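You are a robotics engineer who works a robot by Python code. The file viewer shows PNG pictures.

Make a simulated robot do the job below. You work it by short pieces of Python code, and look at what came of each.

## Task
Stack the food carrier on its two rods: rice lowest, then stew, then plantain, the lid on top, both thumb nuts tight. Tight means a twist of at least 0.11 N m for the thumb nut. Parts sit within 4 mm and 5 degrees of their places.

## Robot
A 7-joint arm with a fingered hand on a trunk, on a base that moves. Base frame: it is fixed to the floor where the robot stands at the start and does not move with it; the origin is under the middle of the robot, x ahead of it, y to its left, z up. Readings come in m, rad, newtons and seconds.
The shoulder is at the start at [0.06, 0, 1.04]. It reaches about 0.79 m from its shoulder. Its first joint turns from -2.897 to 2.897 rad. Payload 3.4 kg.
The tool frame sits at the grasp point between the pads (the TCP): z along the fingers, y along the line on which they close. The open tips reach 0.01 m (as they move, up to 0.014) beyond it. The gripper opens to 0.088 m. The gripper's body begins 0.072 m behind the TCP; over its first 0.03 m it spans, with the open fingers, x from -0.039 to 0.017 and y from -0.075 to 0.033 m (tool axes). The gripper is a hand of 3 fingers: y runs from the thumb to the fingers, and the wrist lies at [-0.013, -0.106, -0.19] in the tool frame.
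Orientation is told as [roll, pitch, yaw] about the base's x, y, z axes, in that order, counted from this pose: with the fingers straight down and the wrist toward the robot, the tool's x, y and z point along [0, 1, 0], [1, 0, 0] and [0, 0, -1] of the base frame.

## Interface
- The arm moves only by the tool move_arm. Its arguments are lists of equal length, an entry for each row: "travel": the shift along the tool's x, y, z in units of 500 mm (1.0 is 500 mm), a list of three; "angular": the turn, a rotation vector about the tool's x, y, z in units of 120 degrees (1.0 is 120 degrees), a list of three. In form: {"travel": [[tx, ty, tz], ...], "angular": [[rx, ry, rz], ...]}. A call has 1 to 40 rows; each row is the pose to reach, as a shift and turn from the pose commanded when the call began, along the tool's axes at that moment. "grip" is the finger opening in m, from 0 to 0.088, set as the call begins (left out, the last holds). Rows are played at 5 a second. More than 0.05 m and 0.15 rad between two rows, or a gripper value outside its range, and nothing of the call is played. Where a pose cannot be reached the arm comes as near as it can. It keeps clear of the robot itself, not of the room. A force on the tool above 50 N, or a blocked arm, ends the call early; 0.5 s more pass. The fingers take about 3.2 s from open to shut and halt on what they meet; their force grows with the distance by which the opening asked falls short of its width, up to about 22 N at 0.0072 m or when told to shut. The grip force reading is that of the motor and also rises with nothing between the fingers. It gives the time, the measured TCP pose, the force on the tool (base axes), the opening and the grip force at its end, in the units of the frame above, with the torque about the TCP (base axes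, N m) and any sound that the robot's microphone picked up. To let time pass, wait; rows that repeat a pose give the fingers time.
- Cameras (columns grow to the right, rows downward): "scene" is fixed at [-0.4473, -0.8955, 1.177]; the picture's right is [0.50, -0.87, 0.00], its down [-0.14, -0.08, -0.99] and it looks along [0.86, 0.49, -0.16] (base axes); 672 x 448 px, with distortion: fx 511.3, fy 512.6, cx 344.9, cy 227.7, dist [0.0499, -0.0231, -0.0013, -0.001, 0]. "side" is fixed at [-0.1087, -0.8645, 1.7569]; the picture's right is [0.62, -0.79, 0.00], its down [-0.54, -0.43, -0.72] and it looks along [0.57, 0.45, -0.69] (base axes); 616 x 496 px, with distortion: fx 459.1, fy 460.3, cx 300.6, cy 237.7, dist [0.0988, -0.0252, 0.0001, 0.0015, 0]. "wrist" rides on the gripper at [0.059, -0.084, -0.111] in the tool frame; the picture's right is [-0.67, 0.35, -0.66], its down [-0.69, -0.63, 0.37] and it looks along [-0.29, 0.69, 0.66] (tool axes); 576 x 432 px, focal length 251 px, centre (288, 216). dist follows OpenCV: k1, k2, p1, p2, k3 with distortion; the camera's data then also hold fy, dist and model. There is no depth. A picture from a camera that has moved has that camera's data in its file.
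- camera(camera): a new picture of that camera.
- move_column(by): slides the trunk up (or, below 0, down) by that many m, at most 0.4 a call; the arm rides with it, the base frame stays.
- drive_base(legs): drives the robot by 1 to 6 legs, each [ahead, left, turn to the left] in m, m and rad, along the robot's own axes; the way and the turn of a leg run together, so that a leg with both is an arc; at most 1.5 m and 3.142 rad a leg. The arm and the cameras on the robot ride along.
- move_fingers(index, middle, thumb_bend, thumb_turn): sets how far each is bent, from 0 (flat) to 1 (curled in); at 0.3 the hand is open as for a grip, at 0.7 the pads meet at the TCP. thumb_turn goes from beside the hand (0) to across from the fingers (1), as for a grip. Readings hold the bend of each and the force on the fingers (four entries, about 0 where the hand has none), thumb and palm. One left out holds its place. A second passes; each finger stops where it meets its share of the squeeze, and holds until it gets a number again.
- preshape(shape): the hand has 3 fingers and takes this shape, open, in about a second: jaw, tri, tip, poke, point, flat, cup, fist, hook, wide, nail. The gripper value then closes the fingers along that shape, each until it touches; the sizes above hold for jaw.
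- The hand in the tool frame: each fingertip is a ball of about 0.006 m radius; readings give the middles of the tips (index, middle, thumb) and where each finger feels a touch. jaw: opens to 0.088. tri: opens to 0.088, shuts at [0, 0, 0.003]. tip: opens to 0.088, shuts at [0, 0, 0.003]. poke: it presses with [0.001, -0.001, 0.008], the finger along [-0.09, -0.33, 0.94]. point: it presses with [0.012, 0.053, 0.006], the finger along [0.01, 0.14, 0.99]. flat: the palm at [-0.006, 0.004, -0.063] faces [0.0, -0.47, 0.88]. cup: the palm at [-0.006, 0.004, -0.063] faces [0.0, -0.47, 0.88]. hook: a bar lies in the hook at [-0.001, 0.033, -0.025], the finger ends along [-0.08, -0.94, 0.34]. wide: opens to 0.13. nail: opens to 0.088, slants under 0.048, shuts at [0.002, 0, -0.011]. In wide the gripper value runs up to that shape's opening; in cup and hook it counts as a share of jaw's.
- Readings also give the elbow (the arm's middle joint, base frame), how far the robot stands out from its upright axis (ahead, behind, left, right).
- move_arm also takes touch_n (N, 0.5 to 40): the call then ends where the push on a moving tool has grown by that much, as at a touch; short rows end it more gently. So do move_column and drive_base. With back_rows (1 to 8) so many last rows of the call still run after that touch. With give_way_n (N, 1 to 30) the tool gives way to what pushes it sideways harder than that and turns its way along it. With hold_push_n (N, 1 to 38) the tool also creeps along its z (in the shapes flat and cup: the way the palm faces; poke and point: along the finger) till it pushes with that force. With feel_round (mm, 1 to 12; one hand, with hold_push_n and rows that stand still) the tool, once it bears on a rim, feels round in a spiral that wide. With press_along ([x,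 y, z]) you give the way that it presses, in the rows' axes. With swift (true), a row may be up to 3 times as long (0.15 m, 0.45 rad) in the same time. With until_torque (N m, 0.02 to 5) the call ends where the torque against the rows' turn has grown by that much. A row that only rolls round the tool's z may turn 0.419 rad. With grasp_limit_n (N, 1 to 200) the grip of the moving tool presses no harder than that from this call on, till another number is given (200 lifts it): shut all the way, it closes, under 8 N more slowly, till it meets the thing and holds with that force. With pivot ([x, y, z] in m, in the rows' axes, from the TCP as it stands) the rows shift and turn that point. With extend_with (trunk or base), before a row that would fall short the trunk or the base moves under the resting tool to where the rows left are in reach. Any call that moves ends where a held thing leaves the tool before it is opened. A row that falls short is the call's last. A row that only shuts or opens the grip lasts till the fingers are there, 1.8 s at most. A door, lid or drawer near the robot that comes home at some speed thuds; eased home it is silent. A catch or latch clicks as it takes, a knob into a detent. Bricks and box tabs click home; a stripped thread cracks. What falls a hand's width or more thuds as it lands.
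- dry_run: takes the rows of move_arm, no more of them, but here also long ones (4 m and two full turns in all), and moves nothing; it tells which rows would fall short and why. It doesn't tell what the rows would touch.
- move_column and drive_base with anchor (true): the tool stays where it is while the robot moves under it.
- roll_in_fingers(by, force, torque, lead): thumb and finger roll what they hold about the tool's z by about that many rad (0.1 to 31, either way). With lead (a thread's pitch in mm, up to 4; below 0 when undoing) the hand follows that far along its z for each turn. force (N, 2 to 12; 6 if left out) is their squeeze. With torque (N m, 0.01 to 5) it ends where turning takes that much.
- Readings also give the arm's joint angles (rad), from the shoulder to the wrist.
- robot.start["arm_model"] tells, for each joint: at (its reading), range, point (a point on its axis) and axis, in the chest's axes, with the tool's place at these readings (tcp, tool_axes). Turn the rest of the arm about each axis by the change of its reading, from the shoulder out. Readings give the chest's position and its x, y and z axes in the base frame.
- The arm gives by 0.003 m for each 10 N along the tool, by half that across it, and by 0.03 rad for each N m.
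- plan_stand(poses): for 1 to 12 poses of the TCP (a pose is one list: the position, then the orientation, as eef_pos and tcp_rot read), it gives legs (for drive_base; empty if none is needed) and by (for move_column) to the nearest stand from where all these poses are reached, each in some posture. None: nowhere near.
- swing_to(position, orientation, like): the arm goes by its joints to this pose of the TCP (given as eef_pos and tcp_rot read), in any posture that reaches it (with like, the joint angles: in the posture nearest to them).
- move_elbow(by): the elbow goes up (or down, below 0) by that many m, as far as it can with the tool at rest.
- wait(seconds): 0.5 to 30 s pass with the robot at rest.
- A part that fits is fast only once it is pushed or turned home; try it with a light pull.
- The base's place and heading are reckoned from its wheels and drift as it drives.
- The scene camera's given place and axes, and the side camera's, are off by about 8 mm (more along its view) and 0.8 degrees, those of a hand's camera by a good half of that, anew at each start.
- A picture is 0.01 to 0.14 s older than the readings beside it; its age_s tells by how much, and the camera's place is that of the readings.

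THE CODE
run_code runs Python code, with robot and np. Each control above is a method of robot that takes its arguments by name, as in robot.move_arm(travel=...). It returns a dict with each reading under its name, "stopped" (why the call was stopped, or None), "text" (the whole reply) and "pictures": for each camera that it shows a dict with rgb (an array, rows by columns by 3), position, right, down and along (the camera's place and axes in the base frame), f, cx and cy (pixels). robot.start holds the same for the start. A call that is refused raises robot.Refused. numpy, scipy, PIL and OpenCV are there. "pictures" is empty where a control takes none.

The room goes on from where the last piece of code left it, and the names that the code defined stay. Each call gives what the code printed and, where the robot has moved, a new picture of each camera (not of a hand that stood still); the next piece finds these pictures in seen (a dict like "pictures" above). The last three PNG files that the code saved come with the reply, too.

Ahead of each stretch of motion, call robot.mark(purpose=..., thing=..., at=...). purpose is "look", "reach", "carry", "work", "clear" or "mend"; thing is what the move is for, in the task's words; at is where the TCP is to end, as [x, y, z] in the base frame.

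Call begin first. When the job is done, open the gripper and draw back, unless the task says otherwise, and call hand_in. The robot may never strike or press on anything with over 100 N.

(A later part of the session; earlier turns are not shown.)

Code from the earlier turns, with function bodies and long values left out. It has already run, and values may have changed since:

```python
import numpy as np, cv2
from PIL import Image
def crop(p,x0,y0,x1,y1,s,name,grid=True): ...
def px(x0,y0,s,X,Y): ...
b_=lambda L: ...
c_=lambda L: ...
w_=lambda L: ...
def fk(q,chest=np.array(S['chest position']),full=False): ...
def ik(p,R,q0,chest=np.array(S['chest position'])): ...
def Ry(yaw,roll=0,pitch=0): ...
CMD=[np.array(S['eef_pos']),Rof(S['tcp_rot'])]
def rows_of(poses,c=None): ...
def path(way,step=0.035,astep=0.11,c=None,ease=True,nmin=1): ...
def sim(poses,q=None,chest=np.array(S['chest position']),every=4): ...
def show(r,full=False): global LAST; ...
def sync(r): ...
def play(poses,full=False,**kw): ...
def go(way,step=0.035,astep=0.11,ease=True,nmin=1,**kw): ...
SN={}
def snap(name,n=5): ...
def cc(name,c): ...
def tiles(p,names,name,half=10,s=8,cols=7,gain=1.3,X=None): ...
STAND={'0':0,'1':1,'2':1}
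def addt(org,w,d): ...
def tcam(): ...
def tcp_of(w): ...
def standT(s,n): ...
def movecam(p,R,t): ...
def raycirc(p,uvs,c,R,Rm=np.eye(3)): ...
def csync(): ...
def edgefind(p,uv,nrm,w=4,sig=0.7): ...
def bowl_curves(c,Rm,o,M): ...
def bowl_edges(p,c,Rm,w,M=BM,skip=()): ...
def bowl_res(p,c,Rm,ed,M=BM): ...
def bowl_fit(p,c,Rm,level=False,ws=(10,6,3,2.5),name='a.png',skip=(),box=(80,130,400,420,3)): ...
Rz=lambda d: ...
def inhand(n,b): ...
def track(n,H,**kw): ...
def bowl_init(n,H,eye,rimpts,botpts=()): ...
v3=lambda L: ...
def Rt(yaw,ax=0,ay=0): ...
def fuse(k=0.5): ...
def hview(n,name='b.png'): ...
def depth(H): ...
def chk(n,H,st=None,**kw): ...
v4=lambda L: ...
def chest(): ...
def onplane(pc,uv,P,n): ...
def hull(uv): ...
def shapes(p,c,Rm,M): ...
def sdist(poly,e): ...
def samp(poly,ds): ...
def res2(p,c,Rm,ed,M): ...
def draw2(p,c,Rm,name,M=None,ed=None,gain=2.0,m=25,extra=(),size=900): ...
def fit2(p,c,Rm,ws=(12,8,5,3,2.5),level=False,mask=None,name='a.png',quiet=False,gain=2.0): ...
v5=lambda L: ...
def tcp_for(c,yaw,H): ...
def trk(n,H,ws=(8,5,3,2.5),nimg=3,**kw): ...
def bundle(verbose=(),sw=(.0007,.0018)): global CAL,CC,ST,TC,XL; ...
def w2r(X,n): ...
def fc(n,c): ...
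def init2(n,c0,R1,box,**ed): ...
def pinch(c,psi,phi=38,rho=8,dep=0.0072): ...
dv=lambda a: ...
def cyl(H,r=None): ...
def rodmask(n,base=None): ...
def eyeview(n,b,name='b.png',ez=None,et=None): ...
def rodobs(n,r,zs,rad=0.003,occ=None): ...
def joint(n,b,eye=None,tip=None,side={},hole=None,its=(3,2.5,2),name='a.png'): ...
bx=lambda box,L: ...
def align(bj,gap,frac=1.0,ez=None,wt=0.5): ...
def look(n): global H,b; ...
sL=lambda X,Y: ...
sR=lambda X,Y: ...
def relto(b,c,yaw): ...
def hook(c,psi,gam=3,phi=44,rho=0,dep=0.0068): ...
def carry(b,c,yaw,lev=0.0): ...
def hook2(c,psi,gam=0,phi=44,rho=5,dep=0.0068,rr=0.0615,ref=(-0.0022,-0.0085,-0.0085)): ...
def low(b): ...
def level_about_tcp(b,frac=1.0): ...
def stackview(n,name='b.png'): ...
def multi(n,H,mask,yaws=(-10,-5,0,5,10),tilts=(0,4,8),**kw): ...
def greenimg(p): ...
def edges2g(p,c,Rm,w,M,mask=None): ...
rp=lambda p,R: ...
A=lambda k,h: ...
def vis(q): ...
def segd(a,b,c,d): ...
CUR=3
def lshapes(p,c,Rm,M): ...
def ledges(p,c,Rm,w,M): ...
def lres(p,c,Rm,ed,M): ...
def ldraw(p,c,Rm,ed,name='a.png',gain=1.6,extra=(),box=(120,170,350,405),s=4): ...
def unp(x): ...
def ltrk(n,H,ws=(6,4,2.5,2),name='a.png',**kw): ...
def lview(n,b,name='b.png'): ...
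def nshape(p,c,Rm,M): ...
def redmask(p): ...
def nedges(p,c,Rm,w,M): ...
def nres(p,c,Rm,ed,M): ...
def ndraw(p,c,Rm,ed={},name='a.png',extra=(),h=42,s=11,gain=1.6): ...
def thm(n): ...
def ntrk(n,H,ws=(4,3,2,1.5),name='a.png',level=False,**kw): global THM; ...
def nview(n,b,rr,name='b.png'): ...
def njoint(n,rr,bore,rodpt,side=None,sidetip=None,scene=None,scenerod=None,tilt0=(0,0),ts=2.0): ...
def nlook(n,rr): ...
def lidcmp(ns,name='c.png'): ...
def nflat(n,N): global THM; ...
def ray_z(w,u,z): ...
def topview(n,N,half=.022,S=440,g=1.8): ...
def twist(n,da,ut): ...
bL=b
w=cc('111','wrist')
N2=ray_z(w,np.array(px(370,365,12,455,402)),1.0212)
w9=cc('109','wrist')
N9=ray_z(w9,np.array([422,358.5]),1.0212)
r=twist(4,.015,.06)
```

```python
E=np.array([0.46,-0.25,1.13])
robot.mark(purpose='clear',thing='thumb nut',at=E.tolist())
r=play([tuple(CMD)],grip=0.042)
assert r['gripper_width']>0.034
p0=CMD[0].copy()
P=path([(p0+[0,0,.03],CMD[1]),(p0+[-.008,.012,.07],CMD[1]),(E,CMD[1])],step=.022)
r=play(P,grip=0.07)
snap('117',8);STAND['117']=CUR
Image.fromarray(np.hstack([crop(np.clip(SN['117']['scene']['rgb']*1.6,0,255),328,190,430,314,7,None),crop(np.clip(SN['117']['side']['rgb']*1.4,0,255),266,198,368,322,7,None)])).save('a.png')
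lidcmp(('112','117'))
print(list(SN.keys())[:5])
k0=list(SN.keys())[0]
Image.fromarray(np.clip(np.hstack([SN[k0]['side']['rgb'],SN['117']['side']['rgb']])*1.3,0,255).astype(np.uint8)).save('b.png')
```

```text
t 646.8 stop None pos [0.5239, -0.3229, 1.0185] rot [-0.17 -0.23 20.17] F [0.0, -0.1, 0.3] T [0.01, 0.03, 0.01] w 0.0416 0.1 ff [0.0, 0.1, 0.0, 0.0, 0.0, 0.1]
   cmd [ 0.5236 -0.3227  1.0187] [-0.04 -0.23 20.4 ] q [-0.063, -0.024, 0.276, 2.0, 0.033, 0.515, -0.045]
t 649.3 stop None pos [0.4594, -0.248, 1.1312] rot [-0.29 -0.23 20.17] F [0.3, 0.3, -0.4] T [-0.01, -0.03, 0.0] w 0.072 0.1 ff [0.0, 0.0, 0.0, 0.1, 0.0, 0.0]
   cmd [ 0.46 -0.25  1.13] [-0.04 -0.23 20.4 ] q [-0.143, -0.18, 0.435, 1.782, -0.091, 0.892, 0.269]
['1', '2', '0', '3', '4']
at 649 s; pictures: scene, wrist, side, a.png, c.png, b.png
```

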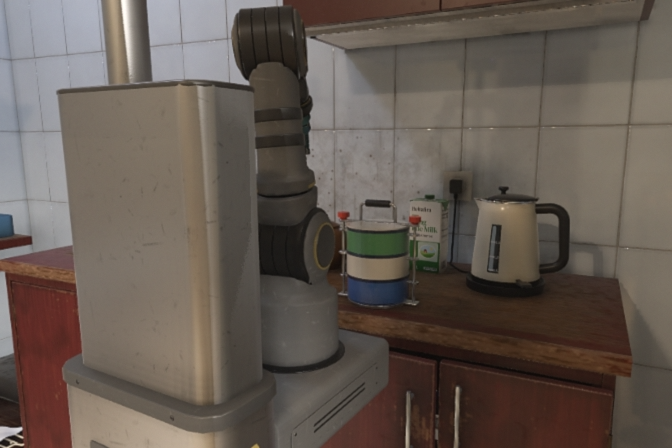

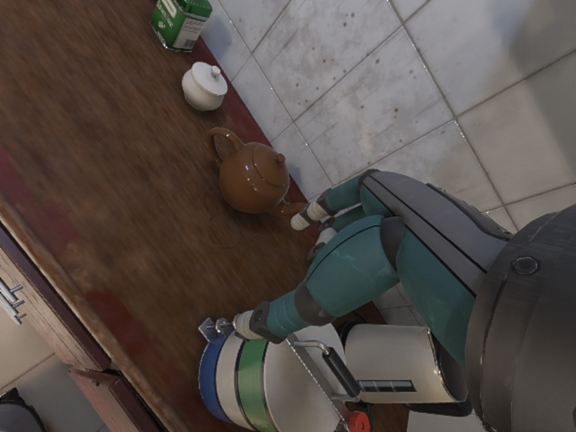

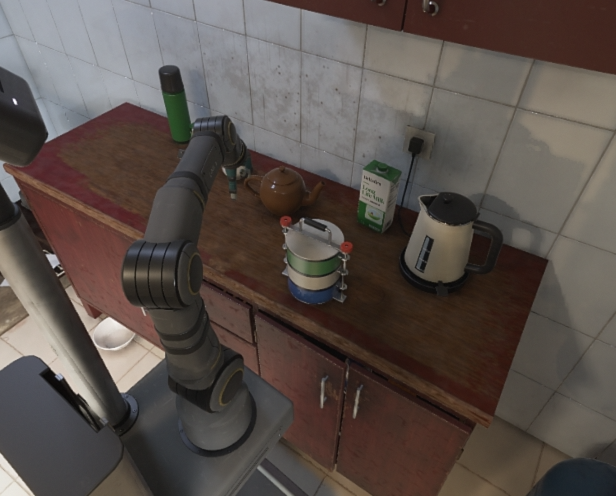

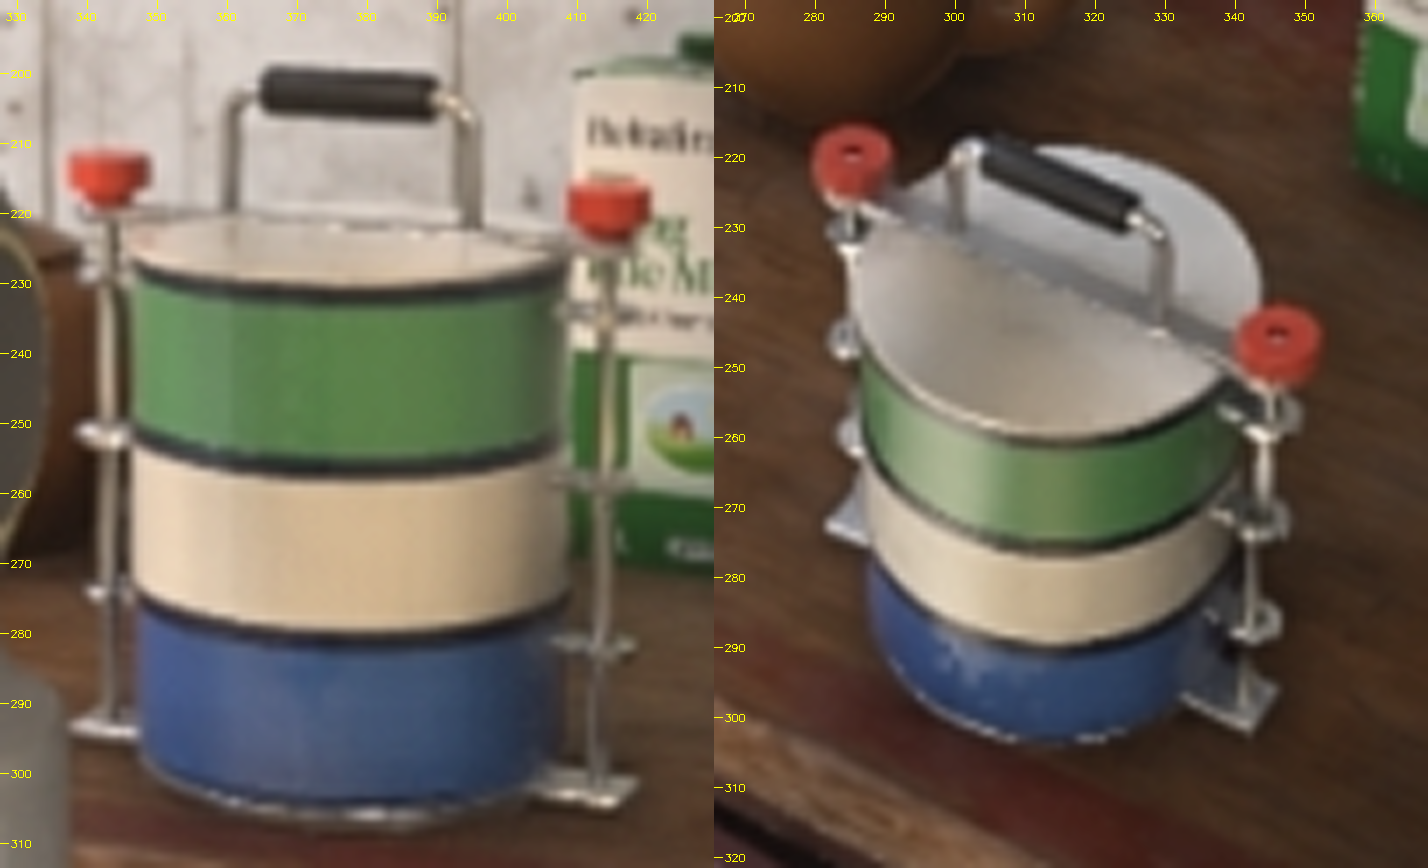

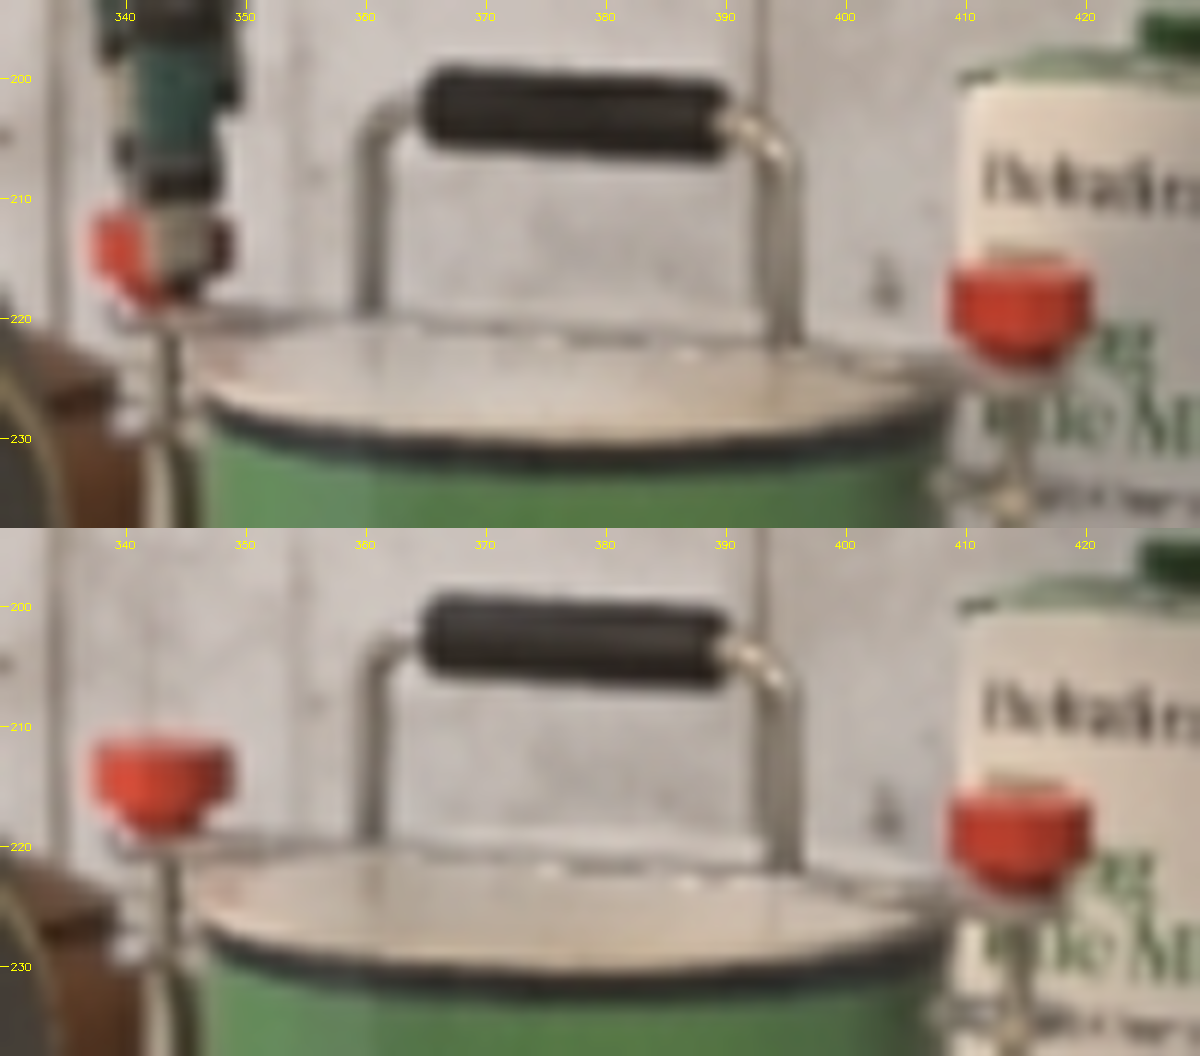

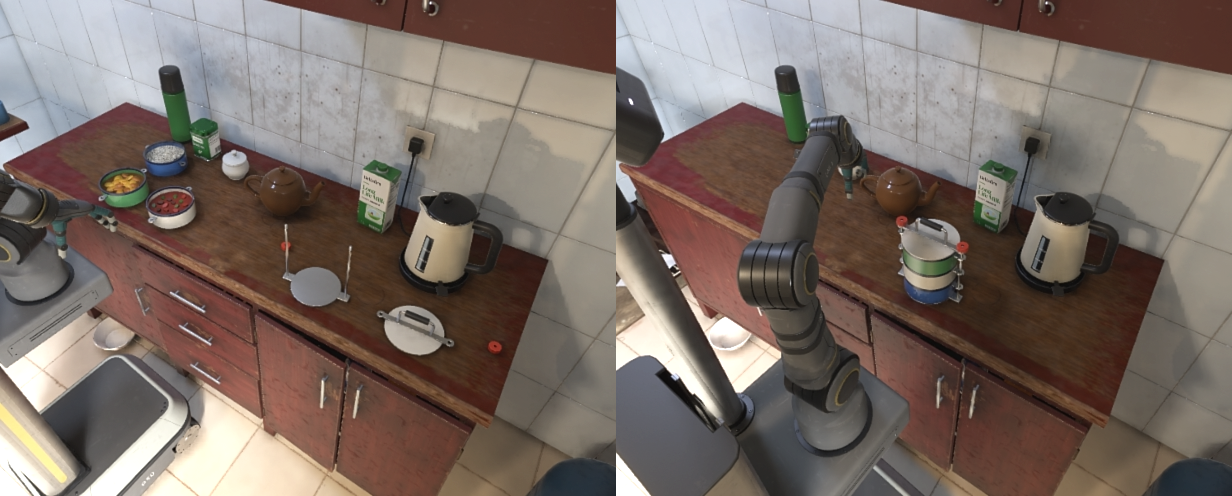

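Request:
hand_in()

```text
Handed in.
```

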